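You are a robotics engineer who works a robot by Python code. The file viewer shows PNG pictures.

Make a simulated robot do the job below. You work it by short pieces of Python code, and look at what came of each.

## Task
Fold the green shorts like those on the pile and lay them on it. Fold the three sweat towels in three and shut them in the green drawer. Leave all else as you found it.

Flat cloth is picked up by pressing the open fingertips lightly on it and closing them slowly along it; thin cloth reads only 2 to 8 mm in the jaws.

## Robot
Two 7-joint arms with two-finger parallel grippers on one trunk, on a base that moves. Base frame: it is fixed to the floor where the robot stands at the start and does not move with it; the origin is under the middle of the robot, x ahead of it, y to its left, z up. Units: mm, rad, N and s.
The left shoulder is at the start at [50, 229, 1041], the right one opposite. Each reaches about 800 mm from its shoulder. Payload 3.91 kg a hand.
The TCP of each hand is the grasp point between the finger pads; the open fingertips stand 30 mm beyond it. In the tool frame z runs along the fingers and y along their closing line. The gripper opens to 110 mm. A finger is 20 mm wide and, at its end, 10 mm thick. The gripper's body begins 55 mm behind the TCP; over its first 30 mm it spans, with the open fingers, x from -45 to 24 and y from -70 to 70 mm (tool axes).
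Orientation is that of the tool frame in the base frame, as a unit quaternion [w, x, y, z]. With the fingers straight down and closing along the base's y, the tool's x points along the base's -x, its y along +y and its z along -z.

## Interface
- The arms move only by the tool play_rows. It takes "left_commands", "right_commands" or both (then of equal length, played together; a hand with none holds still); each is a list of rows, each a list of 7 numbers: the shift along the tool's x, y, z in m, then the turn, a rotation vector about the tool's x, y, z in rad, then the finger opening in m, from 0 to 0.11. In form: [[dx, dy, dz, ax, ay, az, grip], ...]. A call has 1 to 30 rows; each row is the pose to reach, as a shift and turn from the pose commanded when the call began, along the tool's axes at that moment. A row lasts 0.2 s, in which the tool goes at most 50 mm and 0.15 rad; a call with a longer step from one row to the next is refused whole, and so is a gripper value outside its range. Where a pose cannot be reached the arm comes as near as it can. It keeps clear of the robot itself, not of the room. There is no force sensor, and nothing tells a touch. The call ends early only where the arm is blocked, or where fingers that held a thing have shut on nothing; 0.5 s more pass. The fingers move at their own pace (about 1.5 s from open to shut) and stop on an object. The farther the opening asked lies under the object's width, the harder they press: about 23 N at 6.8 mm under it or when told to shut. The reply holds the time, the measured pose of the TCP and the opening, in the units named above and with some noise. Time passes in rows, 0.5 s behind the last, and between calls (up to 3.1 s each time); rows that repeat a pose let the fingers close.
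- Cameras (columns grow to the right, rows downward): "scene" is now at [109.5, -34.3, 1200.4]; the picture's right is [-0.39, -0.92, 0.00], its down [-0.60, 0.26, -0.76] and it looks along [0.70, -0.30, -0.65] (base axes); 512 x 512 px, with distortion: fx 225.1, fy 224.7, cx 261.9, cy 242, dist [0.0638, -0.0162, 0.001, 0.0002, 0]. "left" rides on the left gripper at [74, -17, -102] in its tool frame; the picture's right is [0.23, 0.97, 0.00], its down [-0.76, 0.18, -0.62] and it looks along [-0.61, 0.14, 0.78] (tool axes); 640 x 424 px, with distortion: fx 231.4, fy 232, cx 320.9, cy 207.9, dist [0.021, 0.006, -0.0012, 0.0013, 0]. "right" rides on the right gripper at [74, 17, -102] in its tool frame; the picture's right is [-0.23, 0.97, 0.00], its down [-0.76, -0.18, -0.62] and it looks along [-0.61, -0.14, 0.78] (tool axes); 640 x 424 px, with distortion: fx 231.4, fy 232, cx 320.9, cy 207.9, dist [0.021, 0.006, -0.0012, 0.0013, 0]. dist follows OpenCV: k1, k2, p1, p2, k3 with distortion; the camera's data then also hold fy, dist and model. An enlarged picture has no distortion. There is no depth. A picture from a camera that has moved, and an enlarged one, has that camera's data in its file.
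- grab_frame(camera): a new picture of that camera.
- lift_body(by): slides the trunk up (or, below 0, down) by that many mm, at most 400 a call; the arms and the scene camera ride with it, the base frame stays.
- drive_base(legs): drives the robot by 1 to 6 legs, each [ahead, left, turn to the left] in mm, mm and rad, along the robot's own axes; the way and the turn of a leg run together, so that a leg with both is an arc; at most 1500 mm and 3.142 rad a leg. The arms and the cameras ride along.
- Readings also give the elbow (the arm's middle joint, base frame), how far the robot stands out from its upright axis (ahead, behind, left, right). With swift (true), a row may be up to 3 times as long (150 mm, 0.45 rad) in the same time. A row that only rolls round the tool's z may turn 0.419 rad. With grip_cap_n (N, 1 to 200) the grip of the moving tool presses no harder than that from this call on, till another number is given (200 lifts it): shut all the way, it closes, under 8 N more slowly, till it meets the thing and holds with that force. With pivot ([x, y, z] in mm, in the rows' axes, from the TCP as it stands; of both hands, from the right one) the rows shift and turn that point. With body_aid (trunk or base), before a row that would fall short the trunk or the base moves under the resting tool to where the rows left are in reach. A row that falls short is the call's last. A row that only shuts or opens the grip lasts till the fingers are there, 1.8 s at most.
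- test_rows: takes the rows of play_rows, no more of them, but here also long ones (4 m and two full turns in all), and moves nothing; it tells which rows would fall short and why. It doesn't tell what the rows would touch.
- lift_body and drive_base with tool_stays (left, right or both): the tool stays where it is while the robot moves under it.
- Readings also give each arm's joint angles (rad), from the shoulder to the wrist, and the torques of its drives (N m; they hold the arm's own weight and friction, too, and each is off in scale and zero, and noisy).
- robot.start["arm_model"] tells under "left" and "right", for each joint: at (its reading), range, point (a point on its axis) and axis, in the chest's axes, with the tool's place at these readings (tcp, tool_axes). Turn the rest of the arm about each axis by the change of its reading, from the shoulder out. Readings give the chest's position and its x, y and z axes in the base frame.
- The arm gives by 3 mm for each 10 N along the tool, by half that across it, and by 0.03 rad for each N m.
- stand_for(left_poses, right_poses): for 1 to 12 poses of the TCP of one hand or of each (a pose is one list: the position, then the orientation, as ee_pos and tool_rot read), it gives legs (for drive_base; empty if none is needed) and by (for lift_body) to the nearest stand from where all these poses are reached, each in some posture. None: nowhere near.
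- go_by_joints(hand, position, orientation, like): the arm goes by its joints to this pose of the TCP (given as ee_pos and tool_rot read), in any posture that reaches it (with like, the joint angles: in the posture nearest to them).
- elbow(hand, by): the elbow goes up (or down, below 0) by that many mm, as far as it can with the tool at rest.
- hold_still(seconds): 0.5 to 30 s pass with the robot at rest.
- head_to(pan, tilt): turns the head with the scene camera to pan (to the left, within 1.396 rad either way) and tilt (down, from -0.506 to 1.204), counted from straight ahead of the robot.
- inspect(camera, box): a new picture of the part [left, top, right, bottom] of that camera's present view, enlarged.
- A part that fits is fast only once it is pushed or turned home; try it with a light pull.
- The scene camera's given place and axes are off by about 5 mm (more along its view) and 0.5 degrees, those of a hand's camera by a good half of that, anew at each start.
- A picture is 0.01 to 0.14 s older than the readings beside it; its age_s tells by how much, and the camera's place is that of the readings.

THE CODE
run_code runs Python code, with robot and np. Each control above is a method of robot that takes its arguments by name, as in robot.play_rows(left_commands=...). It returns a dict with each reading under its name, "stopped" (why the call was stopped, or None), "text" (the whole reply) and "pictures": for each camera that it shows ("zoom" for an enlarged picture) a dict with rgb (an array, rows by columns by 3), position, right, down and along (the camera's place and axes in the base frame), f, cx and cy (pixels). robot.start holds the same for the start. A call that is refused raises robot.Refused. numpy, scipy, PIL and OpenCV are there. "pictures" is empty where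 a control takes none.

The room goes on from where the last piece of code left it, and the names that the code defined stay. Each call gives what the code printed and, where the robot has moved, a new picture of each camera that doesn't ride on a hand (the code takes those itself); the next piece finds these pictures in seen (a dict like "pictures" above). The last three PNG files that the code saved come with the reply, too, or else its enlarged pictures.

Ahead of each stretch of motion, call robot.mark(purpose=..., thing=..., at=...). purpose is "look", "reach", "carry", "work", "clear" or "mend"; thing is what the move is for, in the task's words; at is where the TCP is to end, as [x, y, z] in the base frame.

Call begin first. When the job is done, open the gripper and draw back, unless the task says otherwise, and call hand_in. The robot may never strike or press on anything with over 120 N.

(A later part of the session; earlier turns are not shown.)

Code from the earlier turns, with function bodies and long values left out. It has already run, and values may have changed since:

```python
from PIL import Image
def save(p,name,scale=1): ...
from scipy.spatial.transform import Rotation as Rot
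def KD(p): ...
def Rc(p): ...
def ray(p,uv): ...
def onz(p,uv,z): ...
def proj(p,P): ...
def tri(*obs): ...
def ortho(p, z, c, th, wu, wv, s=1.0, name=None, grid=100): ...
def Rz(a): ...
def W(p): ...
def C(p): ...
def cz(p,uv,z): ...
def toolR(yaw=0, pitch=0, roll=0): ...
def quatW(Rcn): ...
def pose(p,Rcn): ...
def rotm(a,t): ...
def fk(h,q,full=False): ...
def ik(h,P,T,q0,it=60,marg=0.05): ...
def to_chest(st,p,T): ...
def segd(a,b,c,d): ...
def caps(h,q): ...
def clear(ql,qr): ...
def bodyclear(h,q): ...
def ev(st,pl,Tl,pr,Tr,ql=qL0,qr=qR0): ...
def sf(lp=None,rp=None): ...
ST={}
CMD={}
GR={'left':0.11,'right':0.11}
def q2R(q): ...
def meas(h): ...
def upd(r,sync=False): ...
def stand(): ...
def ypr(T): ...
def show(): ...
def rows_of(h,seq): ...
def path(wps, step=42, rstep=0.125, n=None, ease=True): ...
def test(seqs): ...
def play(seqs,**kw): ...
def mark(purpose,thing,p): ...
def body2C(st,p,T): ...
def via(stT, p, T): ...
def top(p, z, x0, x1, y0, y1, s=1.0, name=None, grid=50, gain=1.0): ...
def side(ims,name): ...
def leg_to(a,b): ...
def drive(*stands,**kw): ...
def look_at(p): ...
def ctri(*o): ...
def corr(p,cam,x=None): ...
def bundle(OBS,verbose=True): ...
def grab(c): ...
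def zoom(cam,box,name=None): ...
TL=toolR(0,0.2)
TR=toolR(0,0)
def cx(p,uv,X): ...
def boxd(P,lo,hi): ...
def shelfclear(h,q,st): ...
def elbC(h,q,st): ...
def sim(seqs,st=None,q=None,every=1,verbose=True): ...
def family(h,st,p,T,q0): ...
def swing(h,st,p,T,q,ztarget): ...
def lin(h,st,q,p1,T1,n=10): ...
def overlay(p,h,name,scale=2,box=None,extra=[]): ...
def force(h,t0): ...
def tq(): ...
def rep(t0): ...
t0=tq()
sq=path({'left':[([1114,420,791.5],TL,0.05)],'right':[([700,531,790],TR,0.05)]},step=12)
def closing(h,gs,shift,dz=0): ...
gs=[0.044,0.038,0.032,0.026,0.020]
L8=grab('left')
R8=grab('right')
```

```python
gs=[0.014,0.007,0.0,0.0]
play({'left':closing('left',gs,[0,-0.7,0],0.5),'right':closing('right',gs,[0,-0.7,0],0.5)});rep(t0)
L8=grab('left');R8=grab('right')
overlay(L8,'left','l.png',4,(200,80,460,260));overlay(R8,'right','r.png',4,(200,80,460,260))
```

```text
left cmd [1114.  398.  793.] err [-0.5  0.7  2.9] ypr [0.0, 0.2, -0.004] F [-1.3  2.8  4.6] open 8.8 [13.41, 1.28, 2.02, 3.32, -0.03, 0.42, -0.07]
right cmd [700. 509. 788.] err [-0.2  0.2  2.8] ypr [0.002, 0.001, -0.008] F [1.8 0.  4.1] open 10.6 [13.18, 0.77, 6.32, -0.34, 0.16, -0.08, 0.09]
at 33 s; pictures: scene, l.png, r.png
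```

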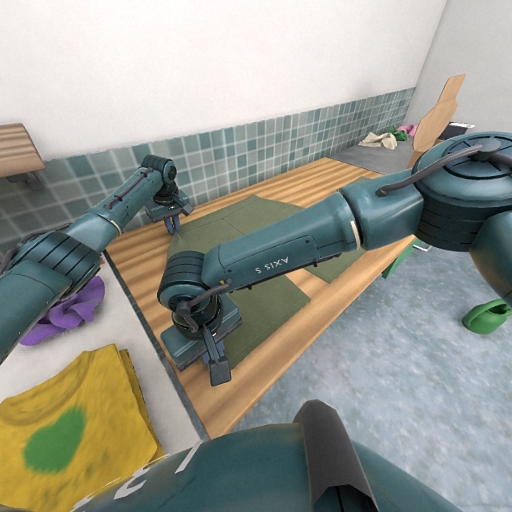

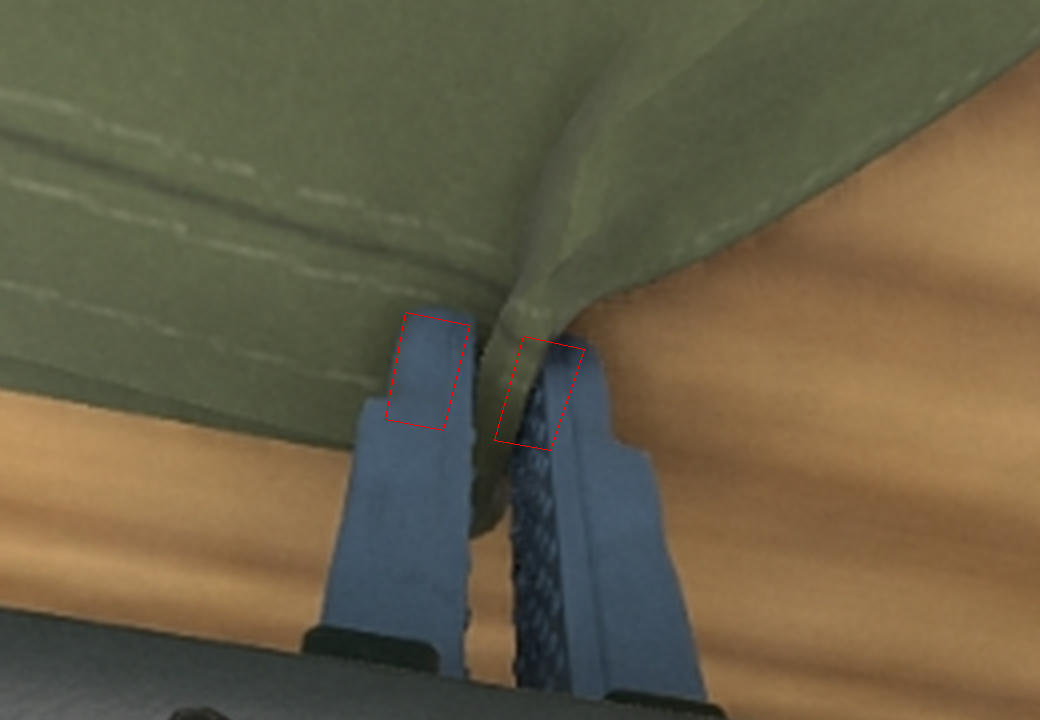

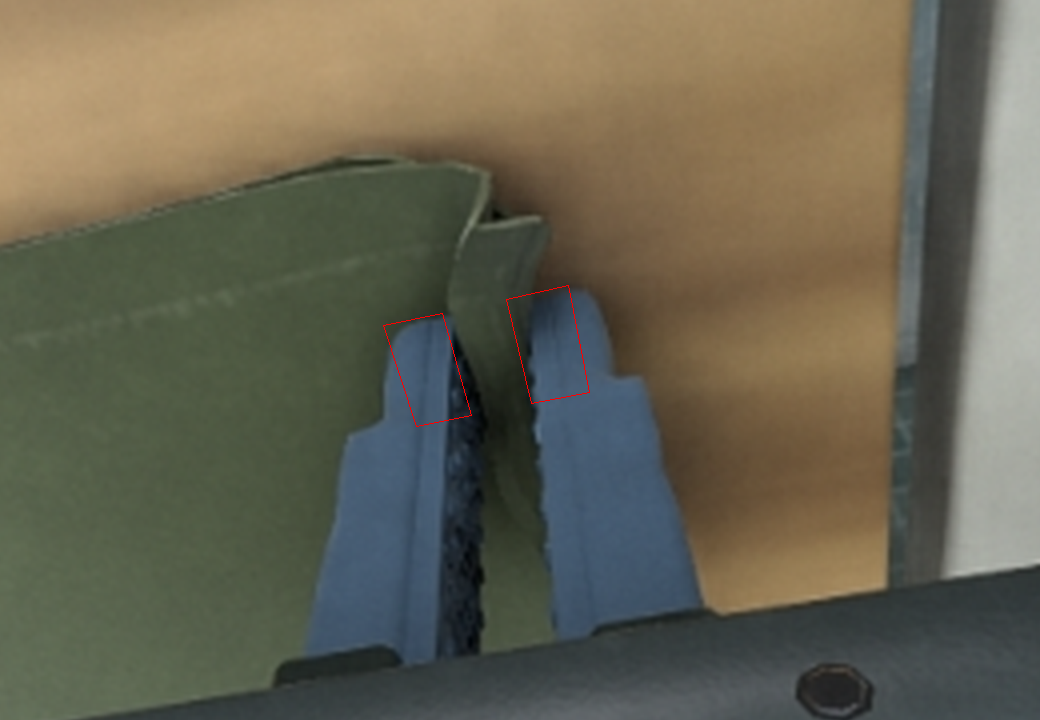

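```python
sq=path({'left':[([1113,392,815],toolR(-0.04,0.2),0),([1110,362,855],toolR(-0.17,0.2),0)],
         'right':[([700,497,832],toolR(-0.04,0),0),([701,444,905],toolR(-0.17,0),0)]},step=28)
sim(sq)
mark('work','green shorts',[701,444,905])
play(sq);show()
S9=grab('scene');save(S9,'s.png',2);save(grab('left'),'l.png',1.2);save(grab('right'),'r.png',1.2)
```

```text
0 {'left': 0, 'right': 0} arms 77 shelf 38 body 287 76 elbL [890.  631.1 951.7] elbR [ 519.   292.7 1101.6]
1 {'left': 0, 'right': 0} arms 81 shelf 34 body 288 78 elbL [890.6 628.6 957.2] elbR [ 512.   287.2 1113.6]
2 {'left': 0, 'right': 0} arms 76 shelf 32 body 288 81 elbL [890.6 624.8 963.3] elbR [ 504.1  281.2 1124.5]
3 {'left': 0, 'right': 0} arms 75 shelf 30 body 287 87 elbL [889.6 618.4 971. ] elbR [ 495.1  274.5 1134.5]
4 {'left': 0, 'right': 0} arms 76 shelf 28 body 285 93 elbL [887.4 609.9 979.9] elbR [ 485.   267.1 1143.3]
5 {'left': 0, 'right': 0} arms 79 shelf 27 body 282 100 elbL [884.5 601.3 988.5] elbR [ 476.4  260.9 1149.3]
6 {'left': 0, 'right': 0} arms 81 shelf 28 body 281 104 elbL [882.8 596.8 993. ] elbR [ 472.   257.8 1152. ]
t 34.5 stand [410.6 645.2] -0.881 1040.7 stopped None
  left [1109.5  362.4  855.3] ypr [-0.169, 0.198, 0.004] err [-0.5  0.4  0.3] open 8.5 elb [882.9 596.4 991.9] q [1.356, 0.387, -0.756, 0.6, 0.702, -1.637, 0.74]
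  right [700.6 444.4 906.2] ypr [-0.167, -0.002, -0.009] err [-0.4  0.4  1.2] open 3.2 elb [ 472.7  258.4 1154.2] q [1.96, -0.037, -1.752, 1.67, -1.199, 1.358, -2.224]
at 35 s; pictures: scene, s.png, l.png, r.png
```

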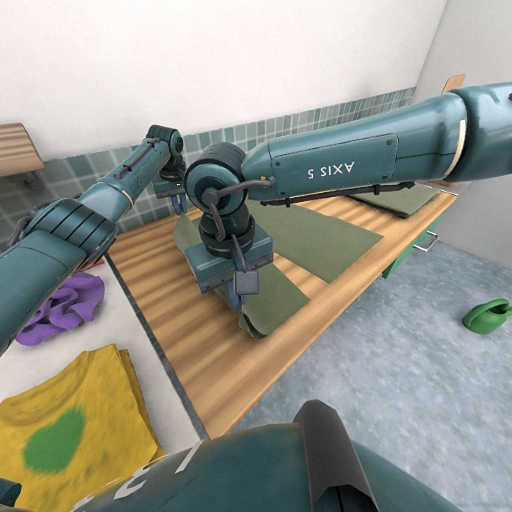

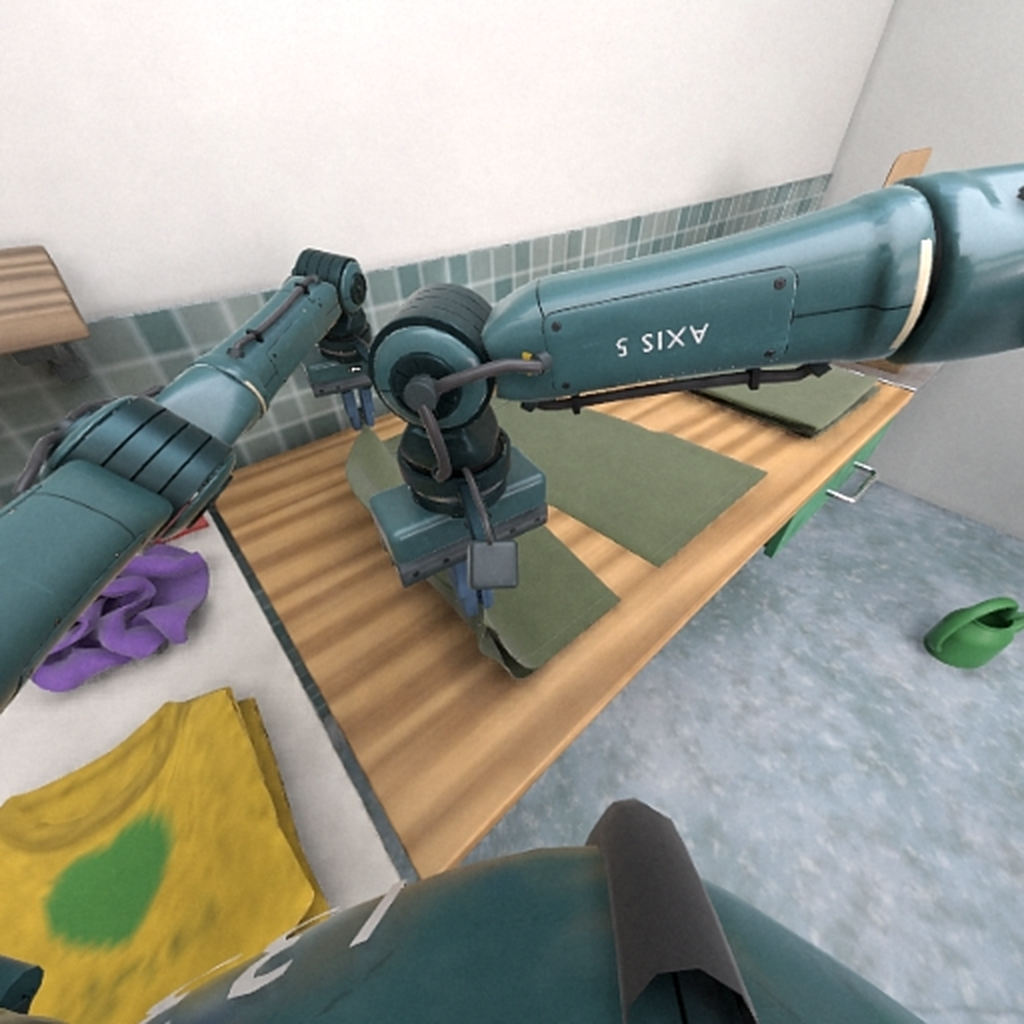

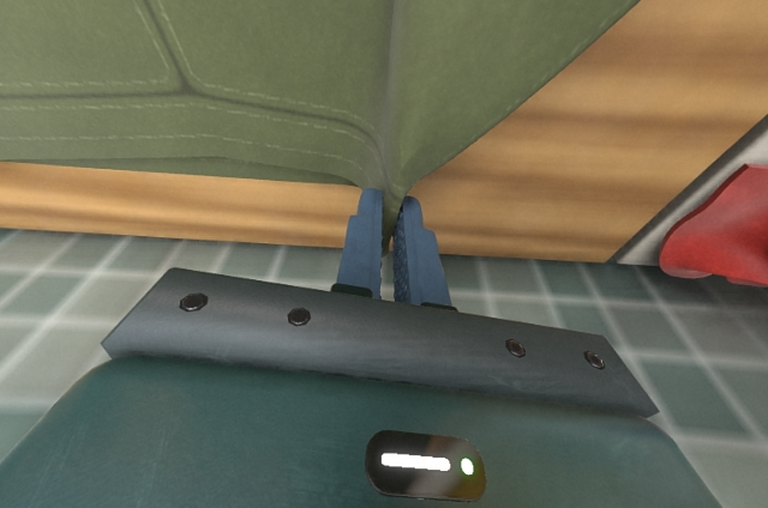

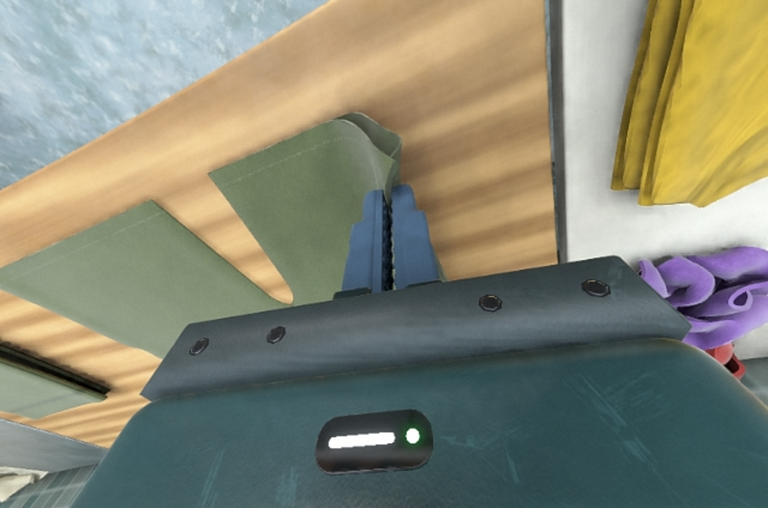

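```python
zoom('right',[250,70,400,200],'z1.png');zoom('scene',[205,260,305,360],'z2.png')
```

```text
at 35 s; pictures: z1.png, z2.png
```

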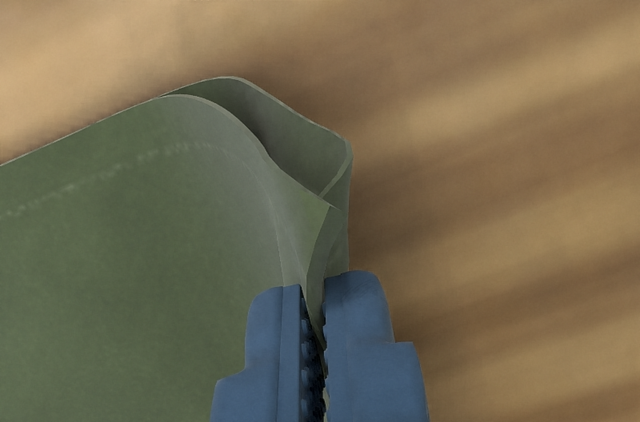

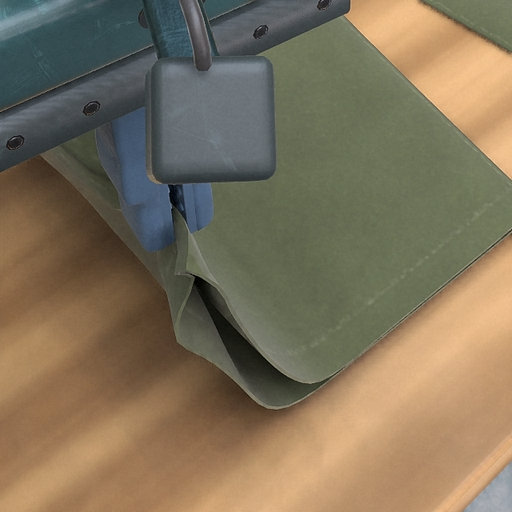

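```python
def rigid(a0,b0,a1,b1):
    a0,b0,a1,b1=[np.array(x[:2],float) for x in(a0,b0,a1,b1)]
    d=np.arctan2(*(b1-a1)[::-1])-np.arctan2(*(b0-a0)[::-1]);s=stand();R=Rz(d)[:2,:2]
    c=R@(np.array(s[:2])-(a0+b0)/2)+(a1+b1)/2;return (c[0],c[1],s[2]+d)
s2=rigid(meas('right')[0],meas('left')[0],[702,74],[1112,144]);print(s2)
mark('work','green shorts',[702,74,905])
drive(s2);show()
S10=grab('scene');save(S10,'s.png',2);L10=grab('left');R10=grab('right');save(L10,'l.png',1.2);save(R10,'r.png',1.2)
```

```text
(np.float64(358.70317106270784), np.float64(157.20902277903758), np.float64(-0.5134439183612071))
t 39.5 stand [351.3 152.2] -0.515 1040.8 stopped None
  left [1105.7  138.   855.1] ypr [0.195, 0.197, 0.002] err [0. 0. 0.] open 8.5 elb [809.8 274.3 993. ] q [1.358, 0.386, -0.757, 0.593, 0.702, -1.634, 0.738]
  right [693.9  68.6 906. ] ypr [0.198, 0.001, -0.008] err [0. 0. 0.] open 3.0 elb [ 547.3 -186.4 1153.9] q [1.958, -0.037, -1.754, 1.67, -1.199, 1.358, -2.224]
at 40 s; pictures: scene, s.png, l.png, r.png
```

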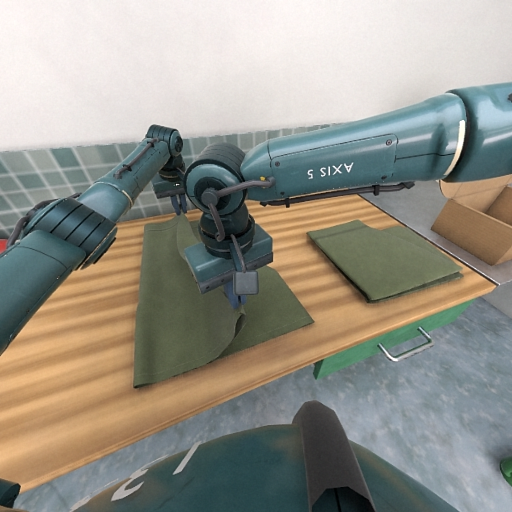

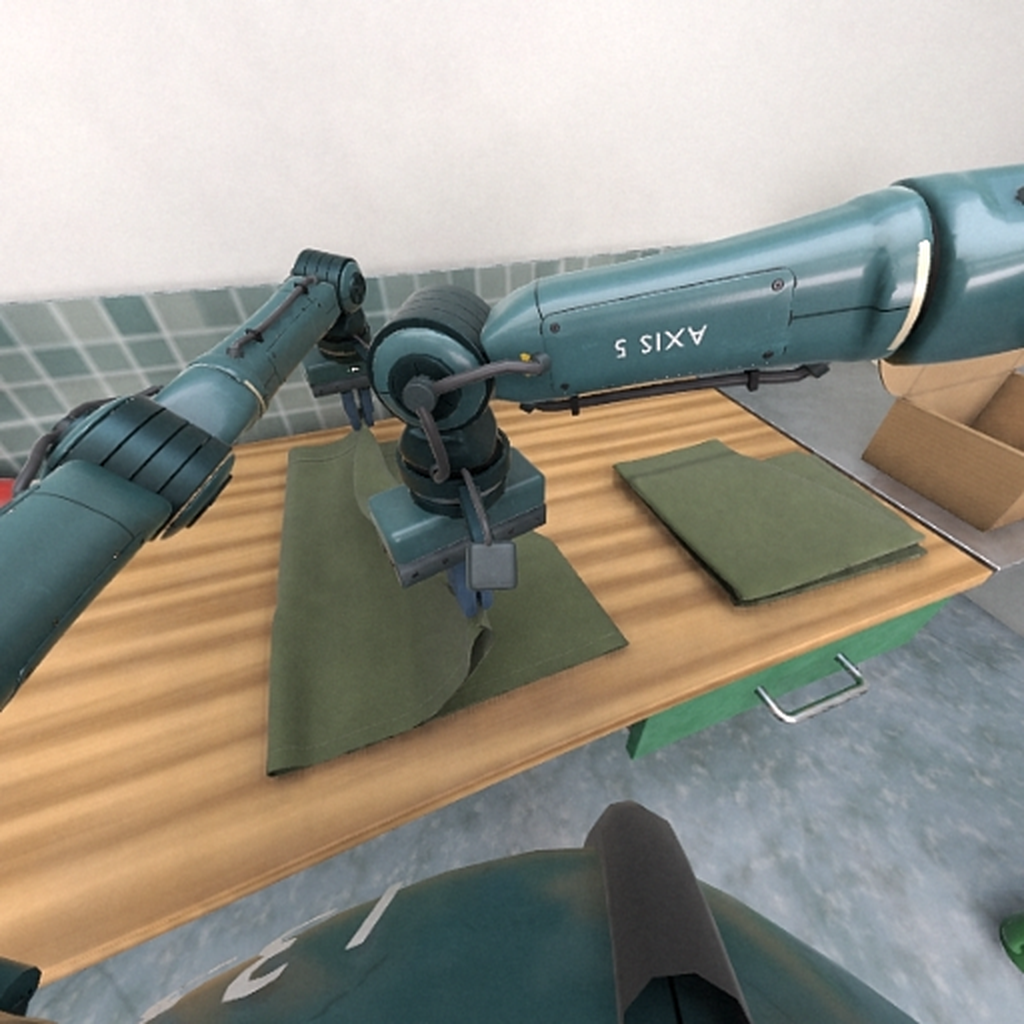

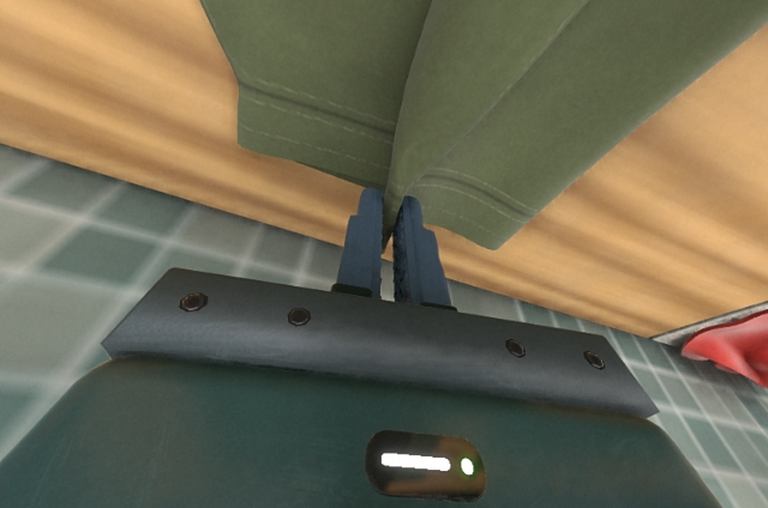

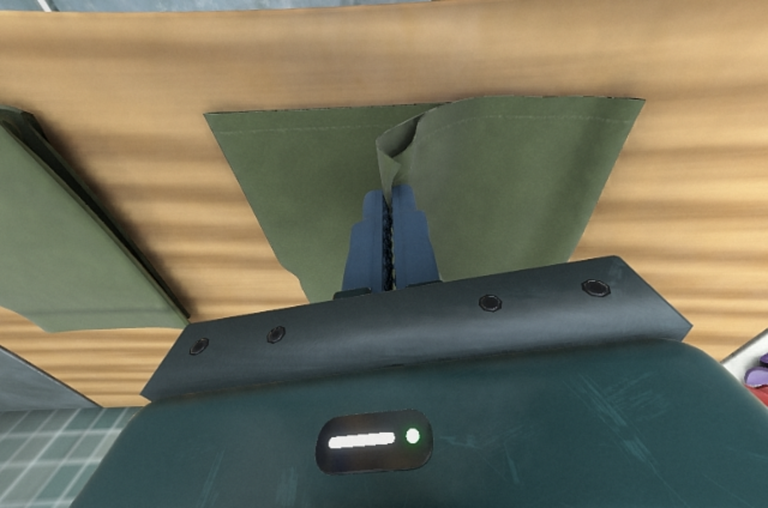

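```python
side([top(S10,768,590,1230,-150,400,1.1),top(R10,768,590,1230,-150,400,1.1)],'o1.png')
top(L10,768,950,1230,-50,350,0.6,'o2.png',grid=25)
ZP2=zoom('scene',[295,195,480,330])
side([top(ZP2,785,590,1000,-580,-150,0.7),Image.fromarray(ZP2['rgb'])],'o3.png')
```

```text
at 40 s; pictures: o1.png, o2.png, o3.png
```

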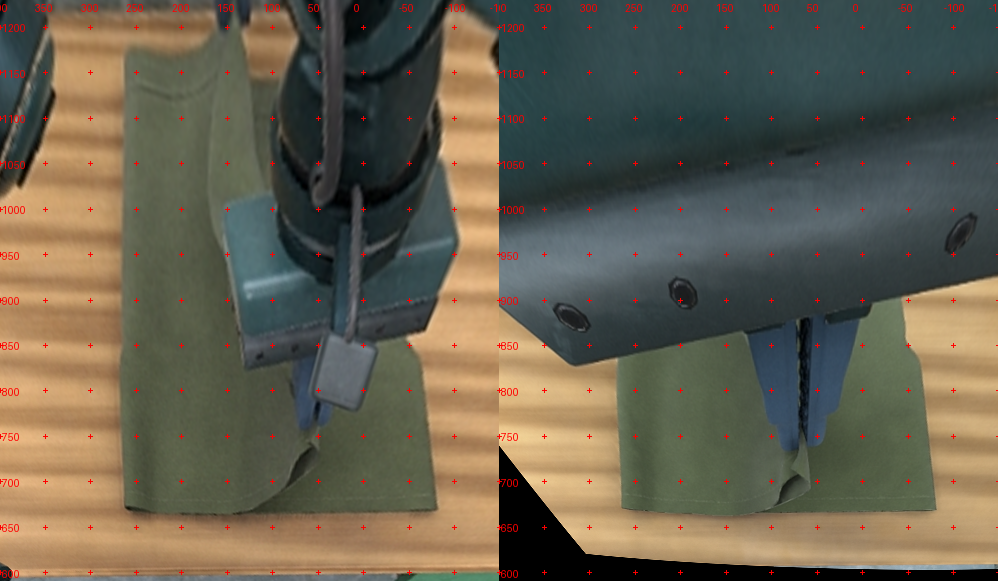

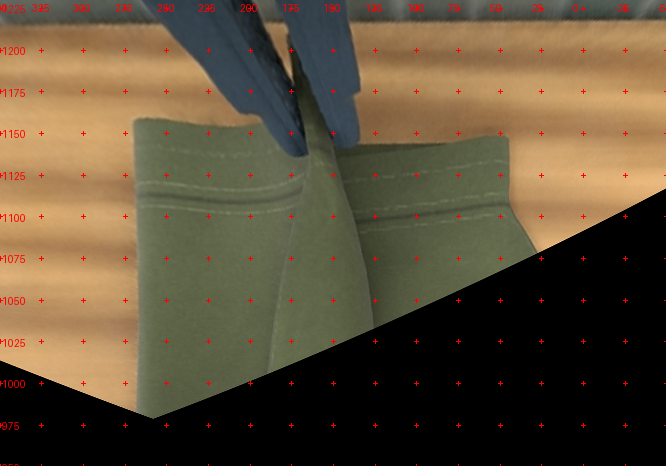

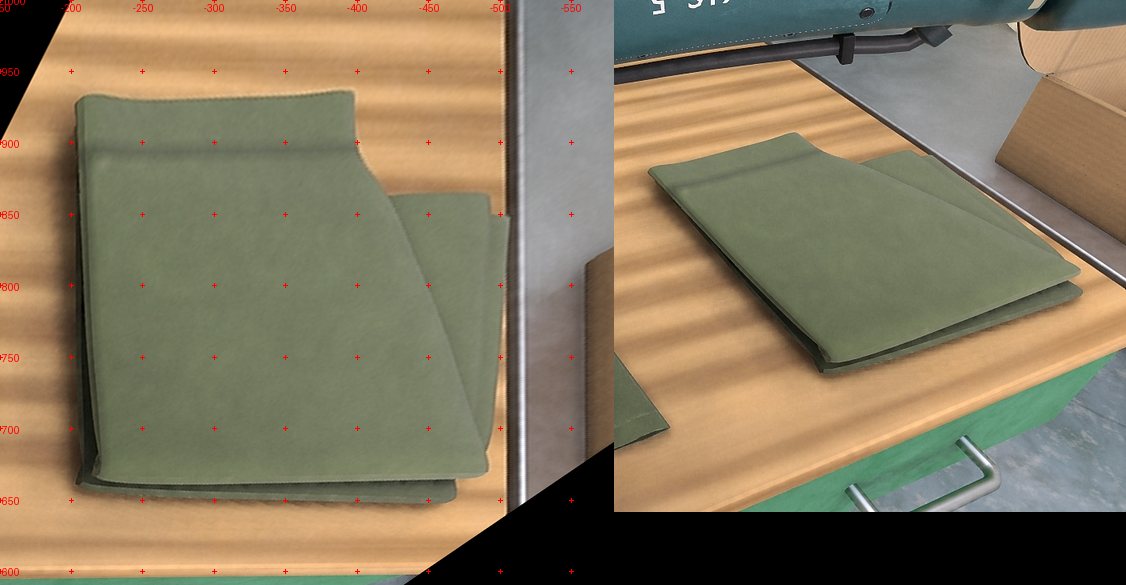

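```python
TL2=toolR(0.03,0.37)
sq=path({'left':[([1107,108,836],toolR(0.1,0.3),0),([1108,90,814],TL2,0)],
         'right':[([698,8,856],toolR(0.08,0),0),([700,-38,808],toolR(0,0),0)]},step=28)
sim(sq);r=test(sq)
if r.get('every row is in reach') is not None or 'every row' in r['text']:
    mark('work','green shorts',[700,-38,808])
    play(sq);show()
    S11=grab('scene');save(S11,'s.png',2);L11=grab('left');R11=grab('right')
    side([Image.fromarray(L11['rgb']),Image.fromarray(R11['rgb'])],'l.png')
    side([top(S11,770,590,1230,-150,400,1.1),top(L11,770,950,1230,-50,350,0.7,grid=25)],'o1.png')
```

```text
0 {'left': 0, 'right': 0} arms 91 shelf 300 body 279 106 elbL [809.5 273.8 989.7] elbR [ 545.  -195.2 1150.5]
1 {'left': 0, 'right': 0} arms 110 shelf 303 body 278 115 elbL [808.1 272.2 983.8] elbR [ 540.8 -209.4 1143.4]
2 {'left': 0, 'right': 0} arms 129 shelf 306 body 277 124 elbL [806.7 271.2 977.7] elbR [ 536.4 -222.4 1135.8]
3 {'left': 0, 'right': 0} arms 147 shelf 308 body 275 132 elbL [805.3 270.5 971.8] elbR [ 532.1 -234.  1127.7]
4 {'left': 0, 'right': 0} arms 166 shelf 311 body 273 140 elbL [803.7 269.6 966.1] elbR [ 528.1 -244.3 1119. ]
5 {'left': 0, 'right': 0} arms 180 shelf 313 body 272 148 elbL [802.4 269.4 961.2] elbR [ 525.  -251.7 1111.5]
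6 {'left': 0, 'right': 0} arms 187 shelf 314 body 271 152 elbL [801.7 269.4 958.7] elbR [ 523.5 -255.2 1107.7]
every row is in reach
t 41.5 stand [351.2 151.9] -0.515 1040.5 stopped None
  left [1108.    89.6  813.8] ypr [0.036, 0.368, 0.004] err [ 0.  -0.4 -0.2] open 8.5 elb [801.8 267.4 959.1] q [1.244, 0.353, -0.805, 0.712, 0.628, -1.447, 0.731]
  right [700.4 -38.4 807.4] ypr [-0.002, -0.0, 0.002] err [ 0.4 -0.4 -0.6] open 3.4 elb [ 523.3 -256.4 1106.9] q [1.813, 0.192, -1.974, 1.749, -1.384, 1.185, -2.183]
at 42 s; pictures: scene, s.png, l.png, o1.png
```

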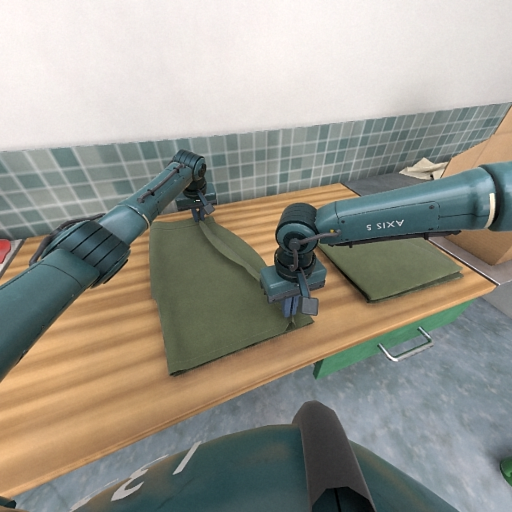

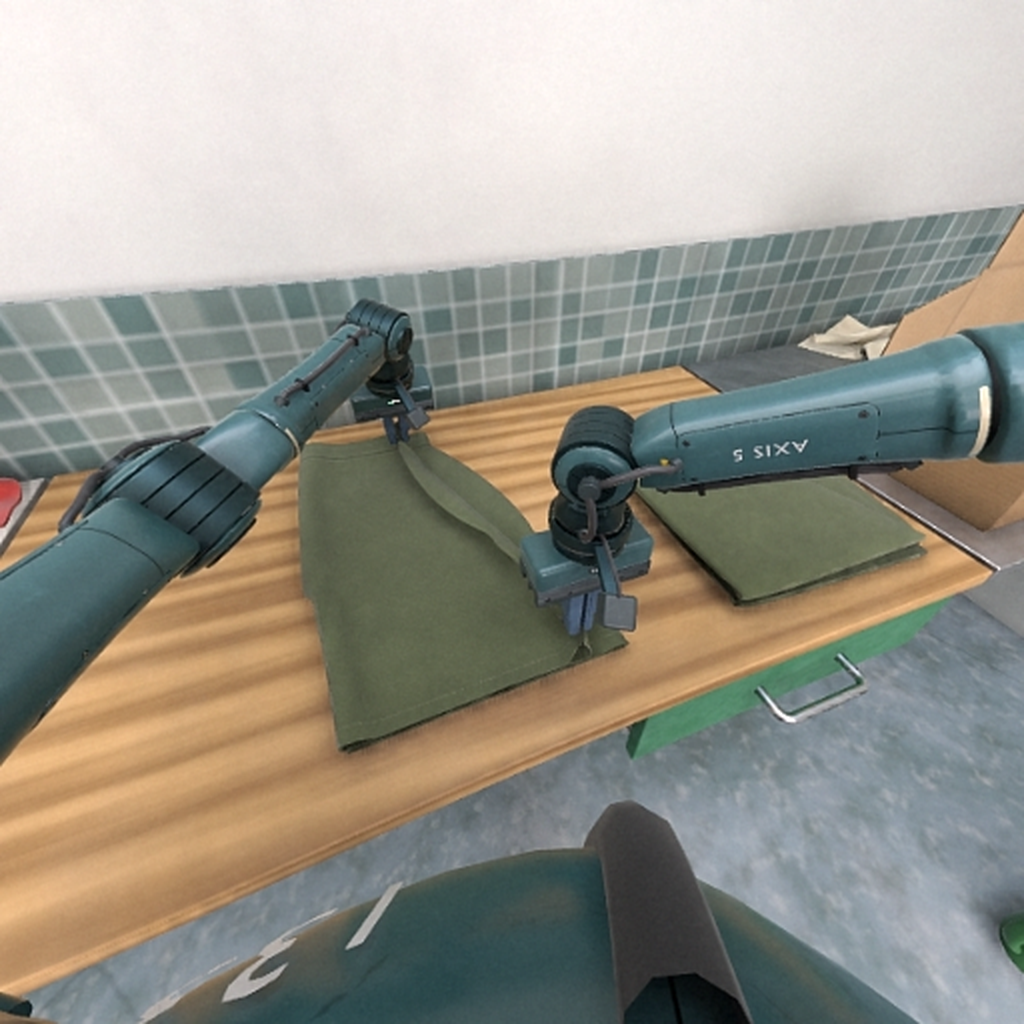

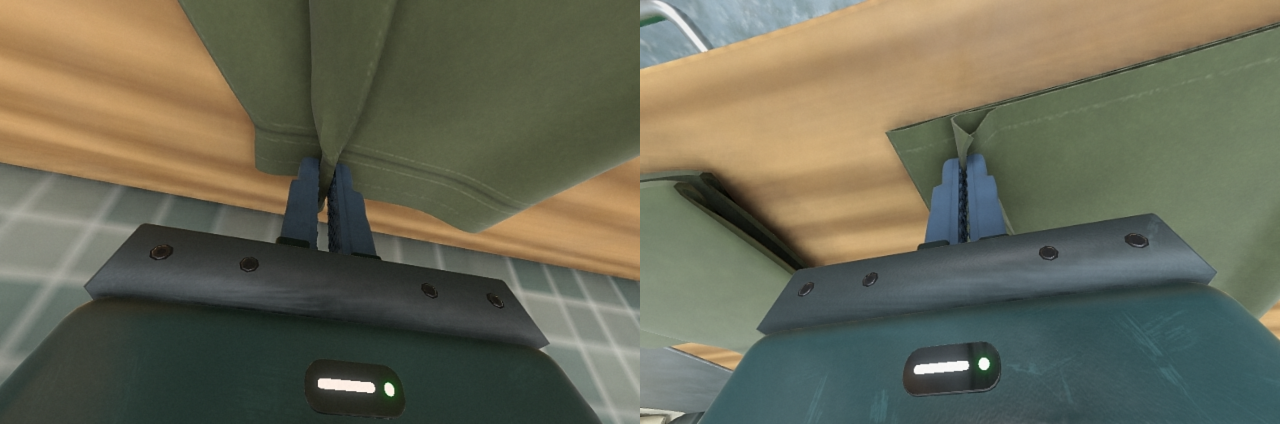

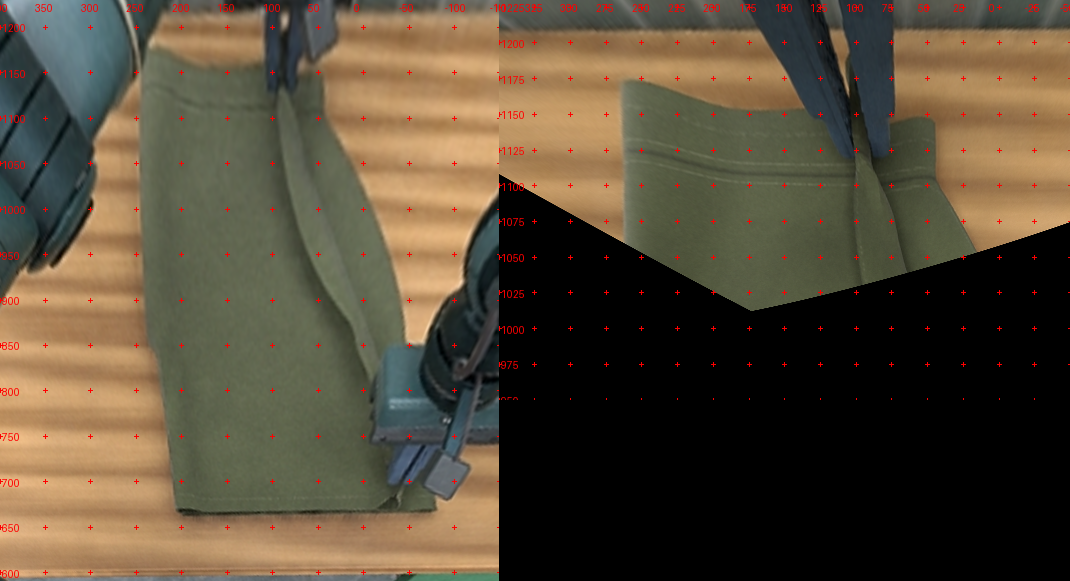

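```python
def rel(h,lst,T=None):
    p,T0=CMD[h];return [(p+np.array(d,float),T0 if T is None else T,g) for d,g in lst]
sq={'left':rel('left',[([0,0,0],0.02),([-3,-14,0],0.03),([-10,-34,0],0.04),([-19,-54,0],0.045),([-27,-68,6],0.045),([-40,-76,28],0.045),([-60,-76,55],0.045),([-70,-76,68],0.045)]),
    'right':rel('right',[([0,0,0],0.02),([3,-14,0],0.03),([8,-34,0],0.04),([13,-54,0],0.045),([18,-68,6],0.045),([22,-76,28],0.045),([26,-76,55],0.045),([28,-76,68],0.045)])}
r=test(sq)
if 'every row' in r['text']:
    mark('clear','green shorts',sq['right'][-1][0])
    play(sq);show()
    S12=grab('scene');save(S12,'s.png',2);L12=grab('left');R12=grab('right')
    side([Image.fromarray(L12['rgb']),Image.fromarray(R12['rgb'])],'l.png')
    side([top(S12,770,590,1230,-150,400,1.1),top(L12,770,850,1230,-100,300,0.7,grid=25)],'o1.png')
```

```text
every row is in reach
t 44.7 stand [351.1 151.8] -0.515 1040.8 stopped None
  left [1037.3   13.4  882.1] ypr [0.027, 0.369, -0.003] err [-0.7 -0.6  0.1] open 45.1 elb [796.7 240.  965.9] q [1.278, 0.264, -0.794, 0.965, 0.592, -1.714, 0.927]
  right [ 727.8 -114.9  876.6] ypr [-0.002, 0.002, 0.0] err [-0.2 -0.9  0.6] open 45.0 elb [ 488.8 -284.4 1132.2] q [1.906, 0.332, -1.92, 1.625, -1.26, 1.33, -2.456]
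at 45 s; pictures: scene, s.png, l.png, o1.png
```

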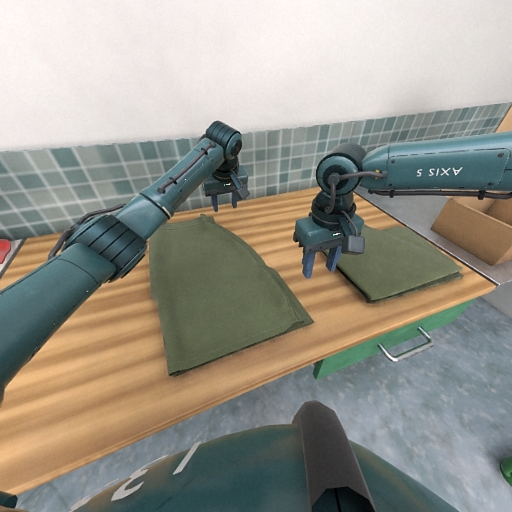

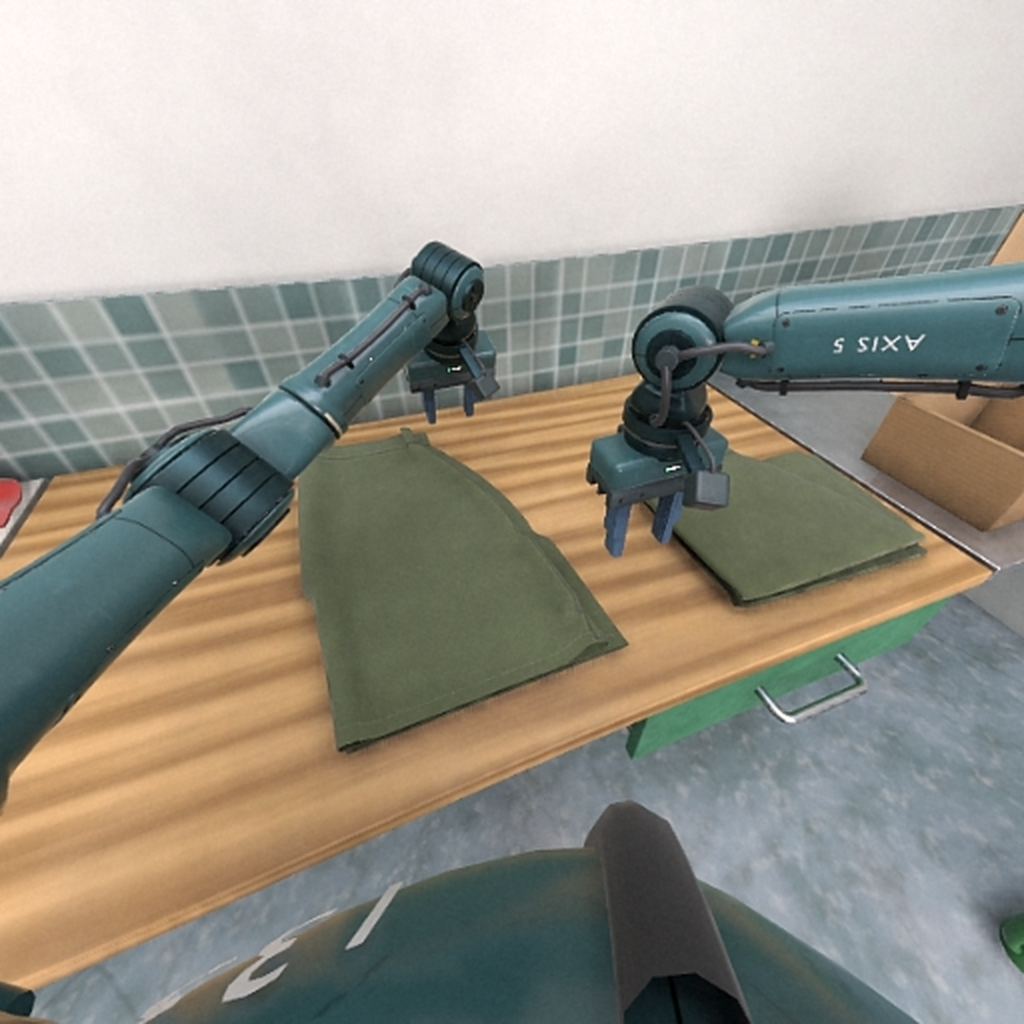

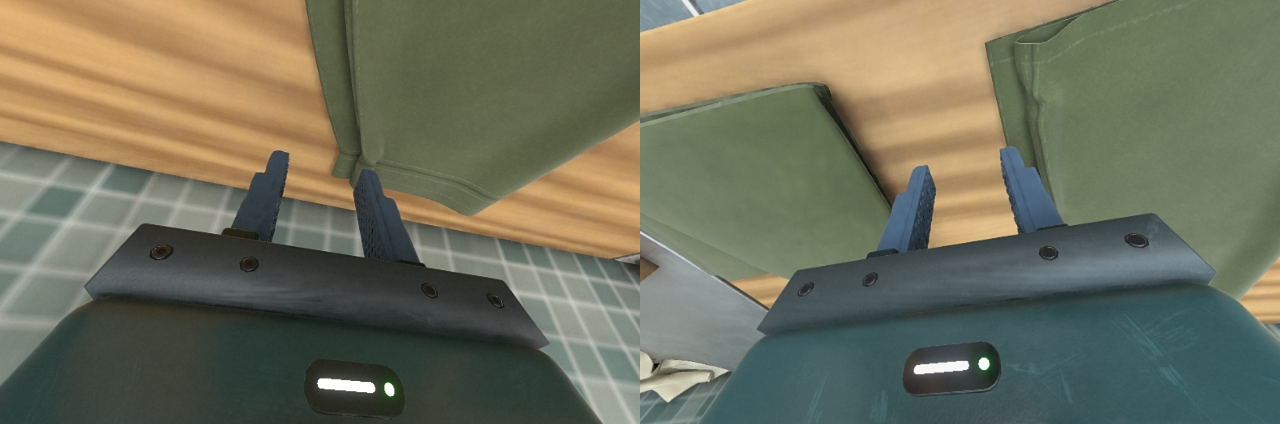

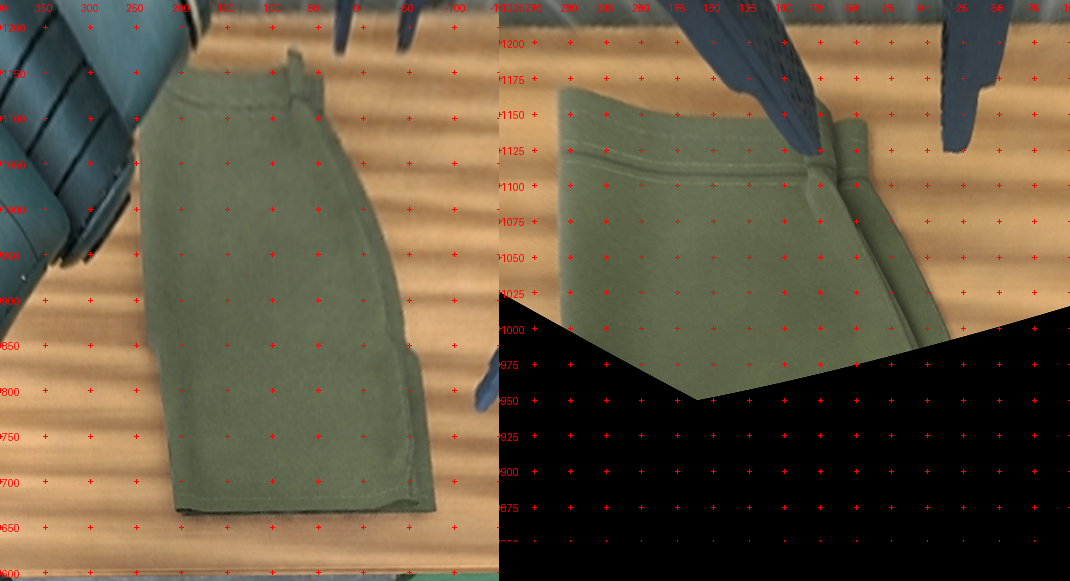

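```python
a=zoom('left',[290,60,430,200],'z1.png');b=zoom('right',[320,0,480,200],'z2.png');c=zoom('scene',[170,195,330,355],'z3.png')
```

```text
at 45 s; pictures: z1.png, z2.png, z3.png
```

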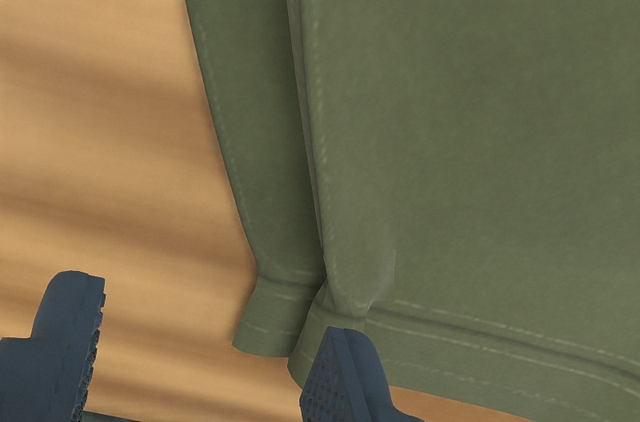

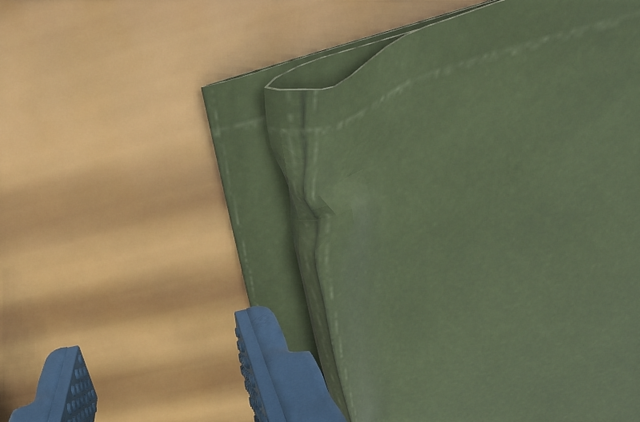

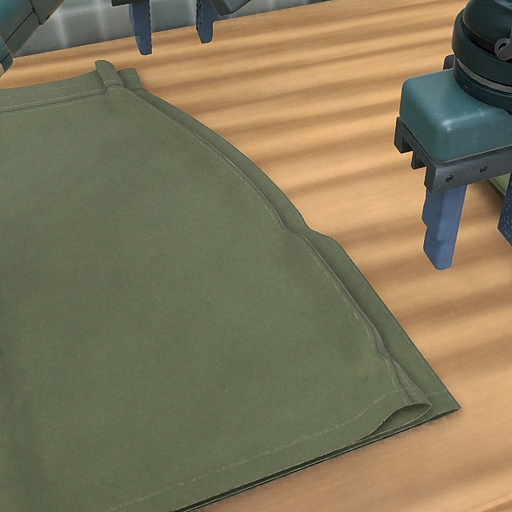

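```python
def toolX(roll=0,lean=0,yaw=0):
    # closing along X, camera on the left; roll>0: fingers point ahead (+X); lean>0: fingers point left (wrist to the right)
    return Rz(yaw)@Rot.from_euler('y',-roll).as_matrix()@Rot.from_euler('x',lean).as_matrix()@toolR(-np.pi/2,0)
def chain(st,q,wl,n=8,label=''):
    # wl: list of dict hand->(p,T)
    q=dict(q)
    for w in wl:
        L={h:lin(h,st,q[h],*w[h],n) for h in w}
        for h in L:q[h]=L[h][-1]
        cl=min(clear(L['left'][i] if 'left' in L else q['left'],L['right'][i] if 'right' in L else q['right']) for i in range(n))
        print(label,'arms',round(cl),'body',[round(min(bodyclear(h,x) for x in L[h])) for h in L],*[f"{h[0]} q {np.round(q[h],2).tolist()} elb {elbC(h,q[h],st)}" for h in L])
    return q
def qnow(): return {h:np.array(ST[h+'_joint angles']) for h in('left','right')}
s3=(300,95,0,1041);s4=(230,-345,0,1041)
q=chain(s3,qnow(),[{'left':([880,224,830],toolX()),'right':([880,-36,830],toolX(0,0.12))},{'left':([880,224,795],toolX()),'right':([880,-36,790],toolX(0,0.12))},
  {'left':([930,224,1110],toolX(0.3)),'right':([930,-36,1110],toolX(0.3,0.12))}])
q=chain(s4,q,[{'left':([920,-216,1080],toolX(0.45)),'right':([920,-476,1080],toolX(0.45,0.12))},{'left':([760,-216,900],toolX(0.6)),'right':([760,-476,900],toolX(0.6,0.12))},
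 {'left':([660,-216,815],toolX(0.8)),'right':([660,-476,815],toolX(0.8,0.12))},{'left':([620,-216,860],toolX(0.7)),'right':([620,-476,860],toolX(0.7,0.12))}])
```

```text
arms 104 body [259, 229] l q [1.26, 0.28, -1.03, 1.11, 1.09, -1.81, -0.89] elb [640.6 394.7 956.9] r q [1.81, 0.34, -2.12, 1.14, -1.05, 1.19, -0.94] elb [ 641.6 -221.7 1102.2]
 arms 113 body [255, 269] l q [1.2, 0.28, -1.05, 1.09, 1.06, -1.75, -0.9] elb [635.8 394.1 941.5] r q [1.74, 0.33, -2.14, 1.11, -1.07, 1.12, -0.95] elb [ 646.4 -217.8 1081.2]
 arms 113 body [225, 213] l q [1.83, 0.1, -0.96, 0.67, 1.05, -1.9, -1.1] elb [ 647.1  339.1 1130.6] r q [2.16, 0.19, -1.99, 0.72, -1.01, 1.5, -1.12] elb [ 610.8 -175.8 1204.4]
 arms 114 body [211, 210] l q [1.81, 0.02, -1.0, 0.44, 0.97, -1.61, -1.22] elb [ 578.7 -127.4 1125.7] r q [2.03, 0.1, -2.01, 0.51, -1.06, 1.34, -1.23] elb [ 561.3 -587.  1172. ]
 arms 114 body [239, 230] l q [1.2, 0.58, -1.06, 1.91, 0.8, -1.68, -0.5] elb [533.8  39.6 952.1] r q [2.25, 0.51, -2.39, 1.93, -1.79, 0.7, -0.1] elb [ 504.3 -713.  1204.8]
 arms 113 body [124, 136] l q [0.92, 0.73, -1.28, 2.32, 0.31, -1.64, -0.21] elb [476.9  76.9 897.7] r q [1.99, 0.58, -2.42, 2.35, -2.69, 1.09, 0.61] elb [ 529.9 -732.3 1135.8]
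   short 5.856711939682316
 arms 112 body [99, 116] l q [0.99, 0.7, -1.16, 2.46, 0.56, -1.86, -0.18] elb [492.8  69.6 911.4] r q [2.16, 0.63, -2.34, 2.46, -2.38, 1.06, 0.49] elb [ 502.9 -744.4 1174.2]
at 45 s; pictures: none, as the robot has not moved
```

```python
mark('reach','green shorts',[878,-36,835])
drive((305,95,0.0));show()
sq=path({'left':[([878,222,842],toolX(),0.064)],'right':[([878,-36,838],toolX(0,0.12),0.064)]},rstep=0.14)
sim(sq,every=3);r=test(sq)
if 'every row' in r['text']:
    play(sq);show()
    S13=grab('scene');save(S13,'s.png',2);L13=grab('left');R13=grab('right')
    side([Image.fromarray(L13['rgb']),Image.fromarray(R13['rgb'])],'l.png')
    side([top(L13,770,780,980,120,300,0.4,grid=25),top(R13,765,780,980,-100,80,0.4,grid=25)],'o1.png')
```

```text
t 46.7 stand [306.1  95.1] -0.01 1040.8 stopped None
  left [973.7 306.8 881.3] ypr [0.533, 0.366, -0.001] err [0. 0. 0.] open 45.1 elb [652.7 387.4 967. ] q [1.278, 0.264, -0.794, 0.962, 0.592, -1.714, 0.925]
  right [764.8  44.2 876.3] ypr [0.504, -0.0, -0.002] err [0. 0. 0.] open 45.0 elb [ 638.2 -220.8 1132.1] q [1.904, 0.332, -1.92, 1.625, -1.262, 1.328, -2.454]
0 {'left': 0, 'right': 0} arms 134 shelf 237 body 261 220 elbL [651.6 391.1 963.8] elbR [ 638.2 -220.9 1131.5]
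3 {'left': 0, 'right': 0} arms 123 shelf 242 body 265 241 elbL [645.9 404.4 955.5] elbR [ 638.2 -224.8 1127.5]
6 {'left': 0, 'right': 0} arms 102 shelf 256 body 268 262 elbL [642.9 411.6 952.4] elbR [ 638.5 -227.7 1123.2]
9 {'left': 0, 'right': 0} arms 117 shelf 273 body 269 267 elbL [642.5 412.8 952.6] elbR [ 639.3 -229.2 1118.8]
12 {'left': 0, 'right': 0} arms 115 shelf 283 body 267 268 elbL [644.3 408.9 954.5] elbR [ 640.5 -229.1 1114.3]
15 {'left': 0, 'right': 0} arms 111 shelf 296 body 264 268 elbL [647.1 401.7 957. ] elbR [ 642.3 -227.1 1109.7]
16 {'left': 0, 'right': 0} arms 112 shelf 296 body 264 268 elbL [647.6 400.4 957.4] elbR [ 642.6 -226.6 1109. ]
every row is in reach
t 50.6 stand [306.   94.6] -0.009 1041.5 stopped None
  left [877.9 221.9 841.8] ypr [-1.574, 0.002, -0.004] err [-0.1 -0.1 -0.2] open 63.2 elb [646.9 398.  953.9] q [1.239, 0.304, -0.983, 1.173, 1.077, -1.864, -0.866]
  right [877.9 -35.9 837.6] ypr [-1.575, -0.119, -0.002] err [-0.1  0.1 -0.4] open 65.3 elb [ 643.2 -226.4 1107.9] q [1.829, 0.347, -2.112, 1.175, -1.056, 1.197, -0.915]
at 51 s; pictures: scene, s.png, l.png, o1.png
```

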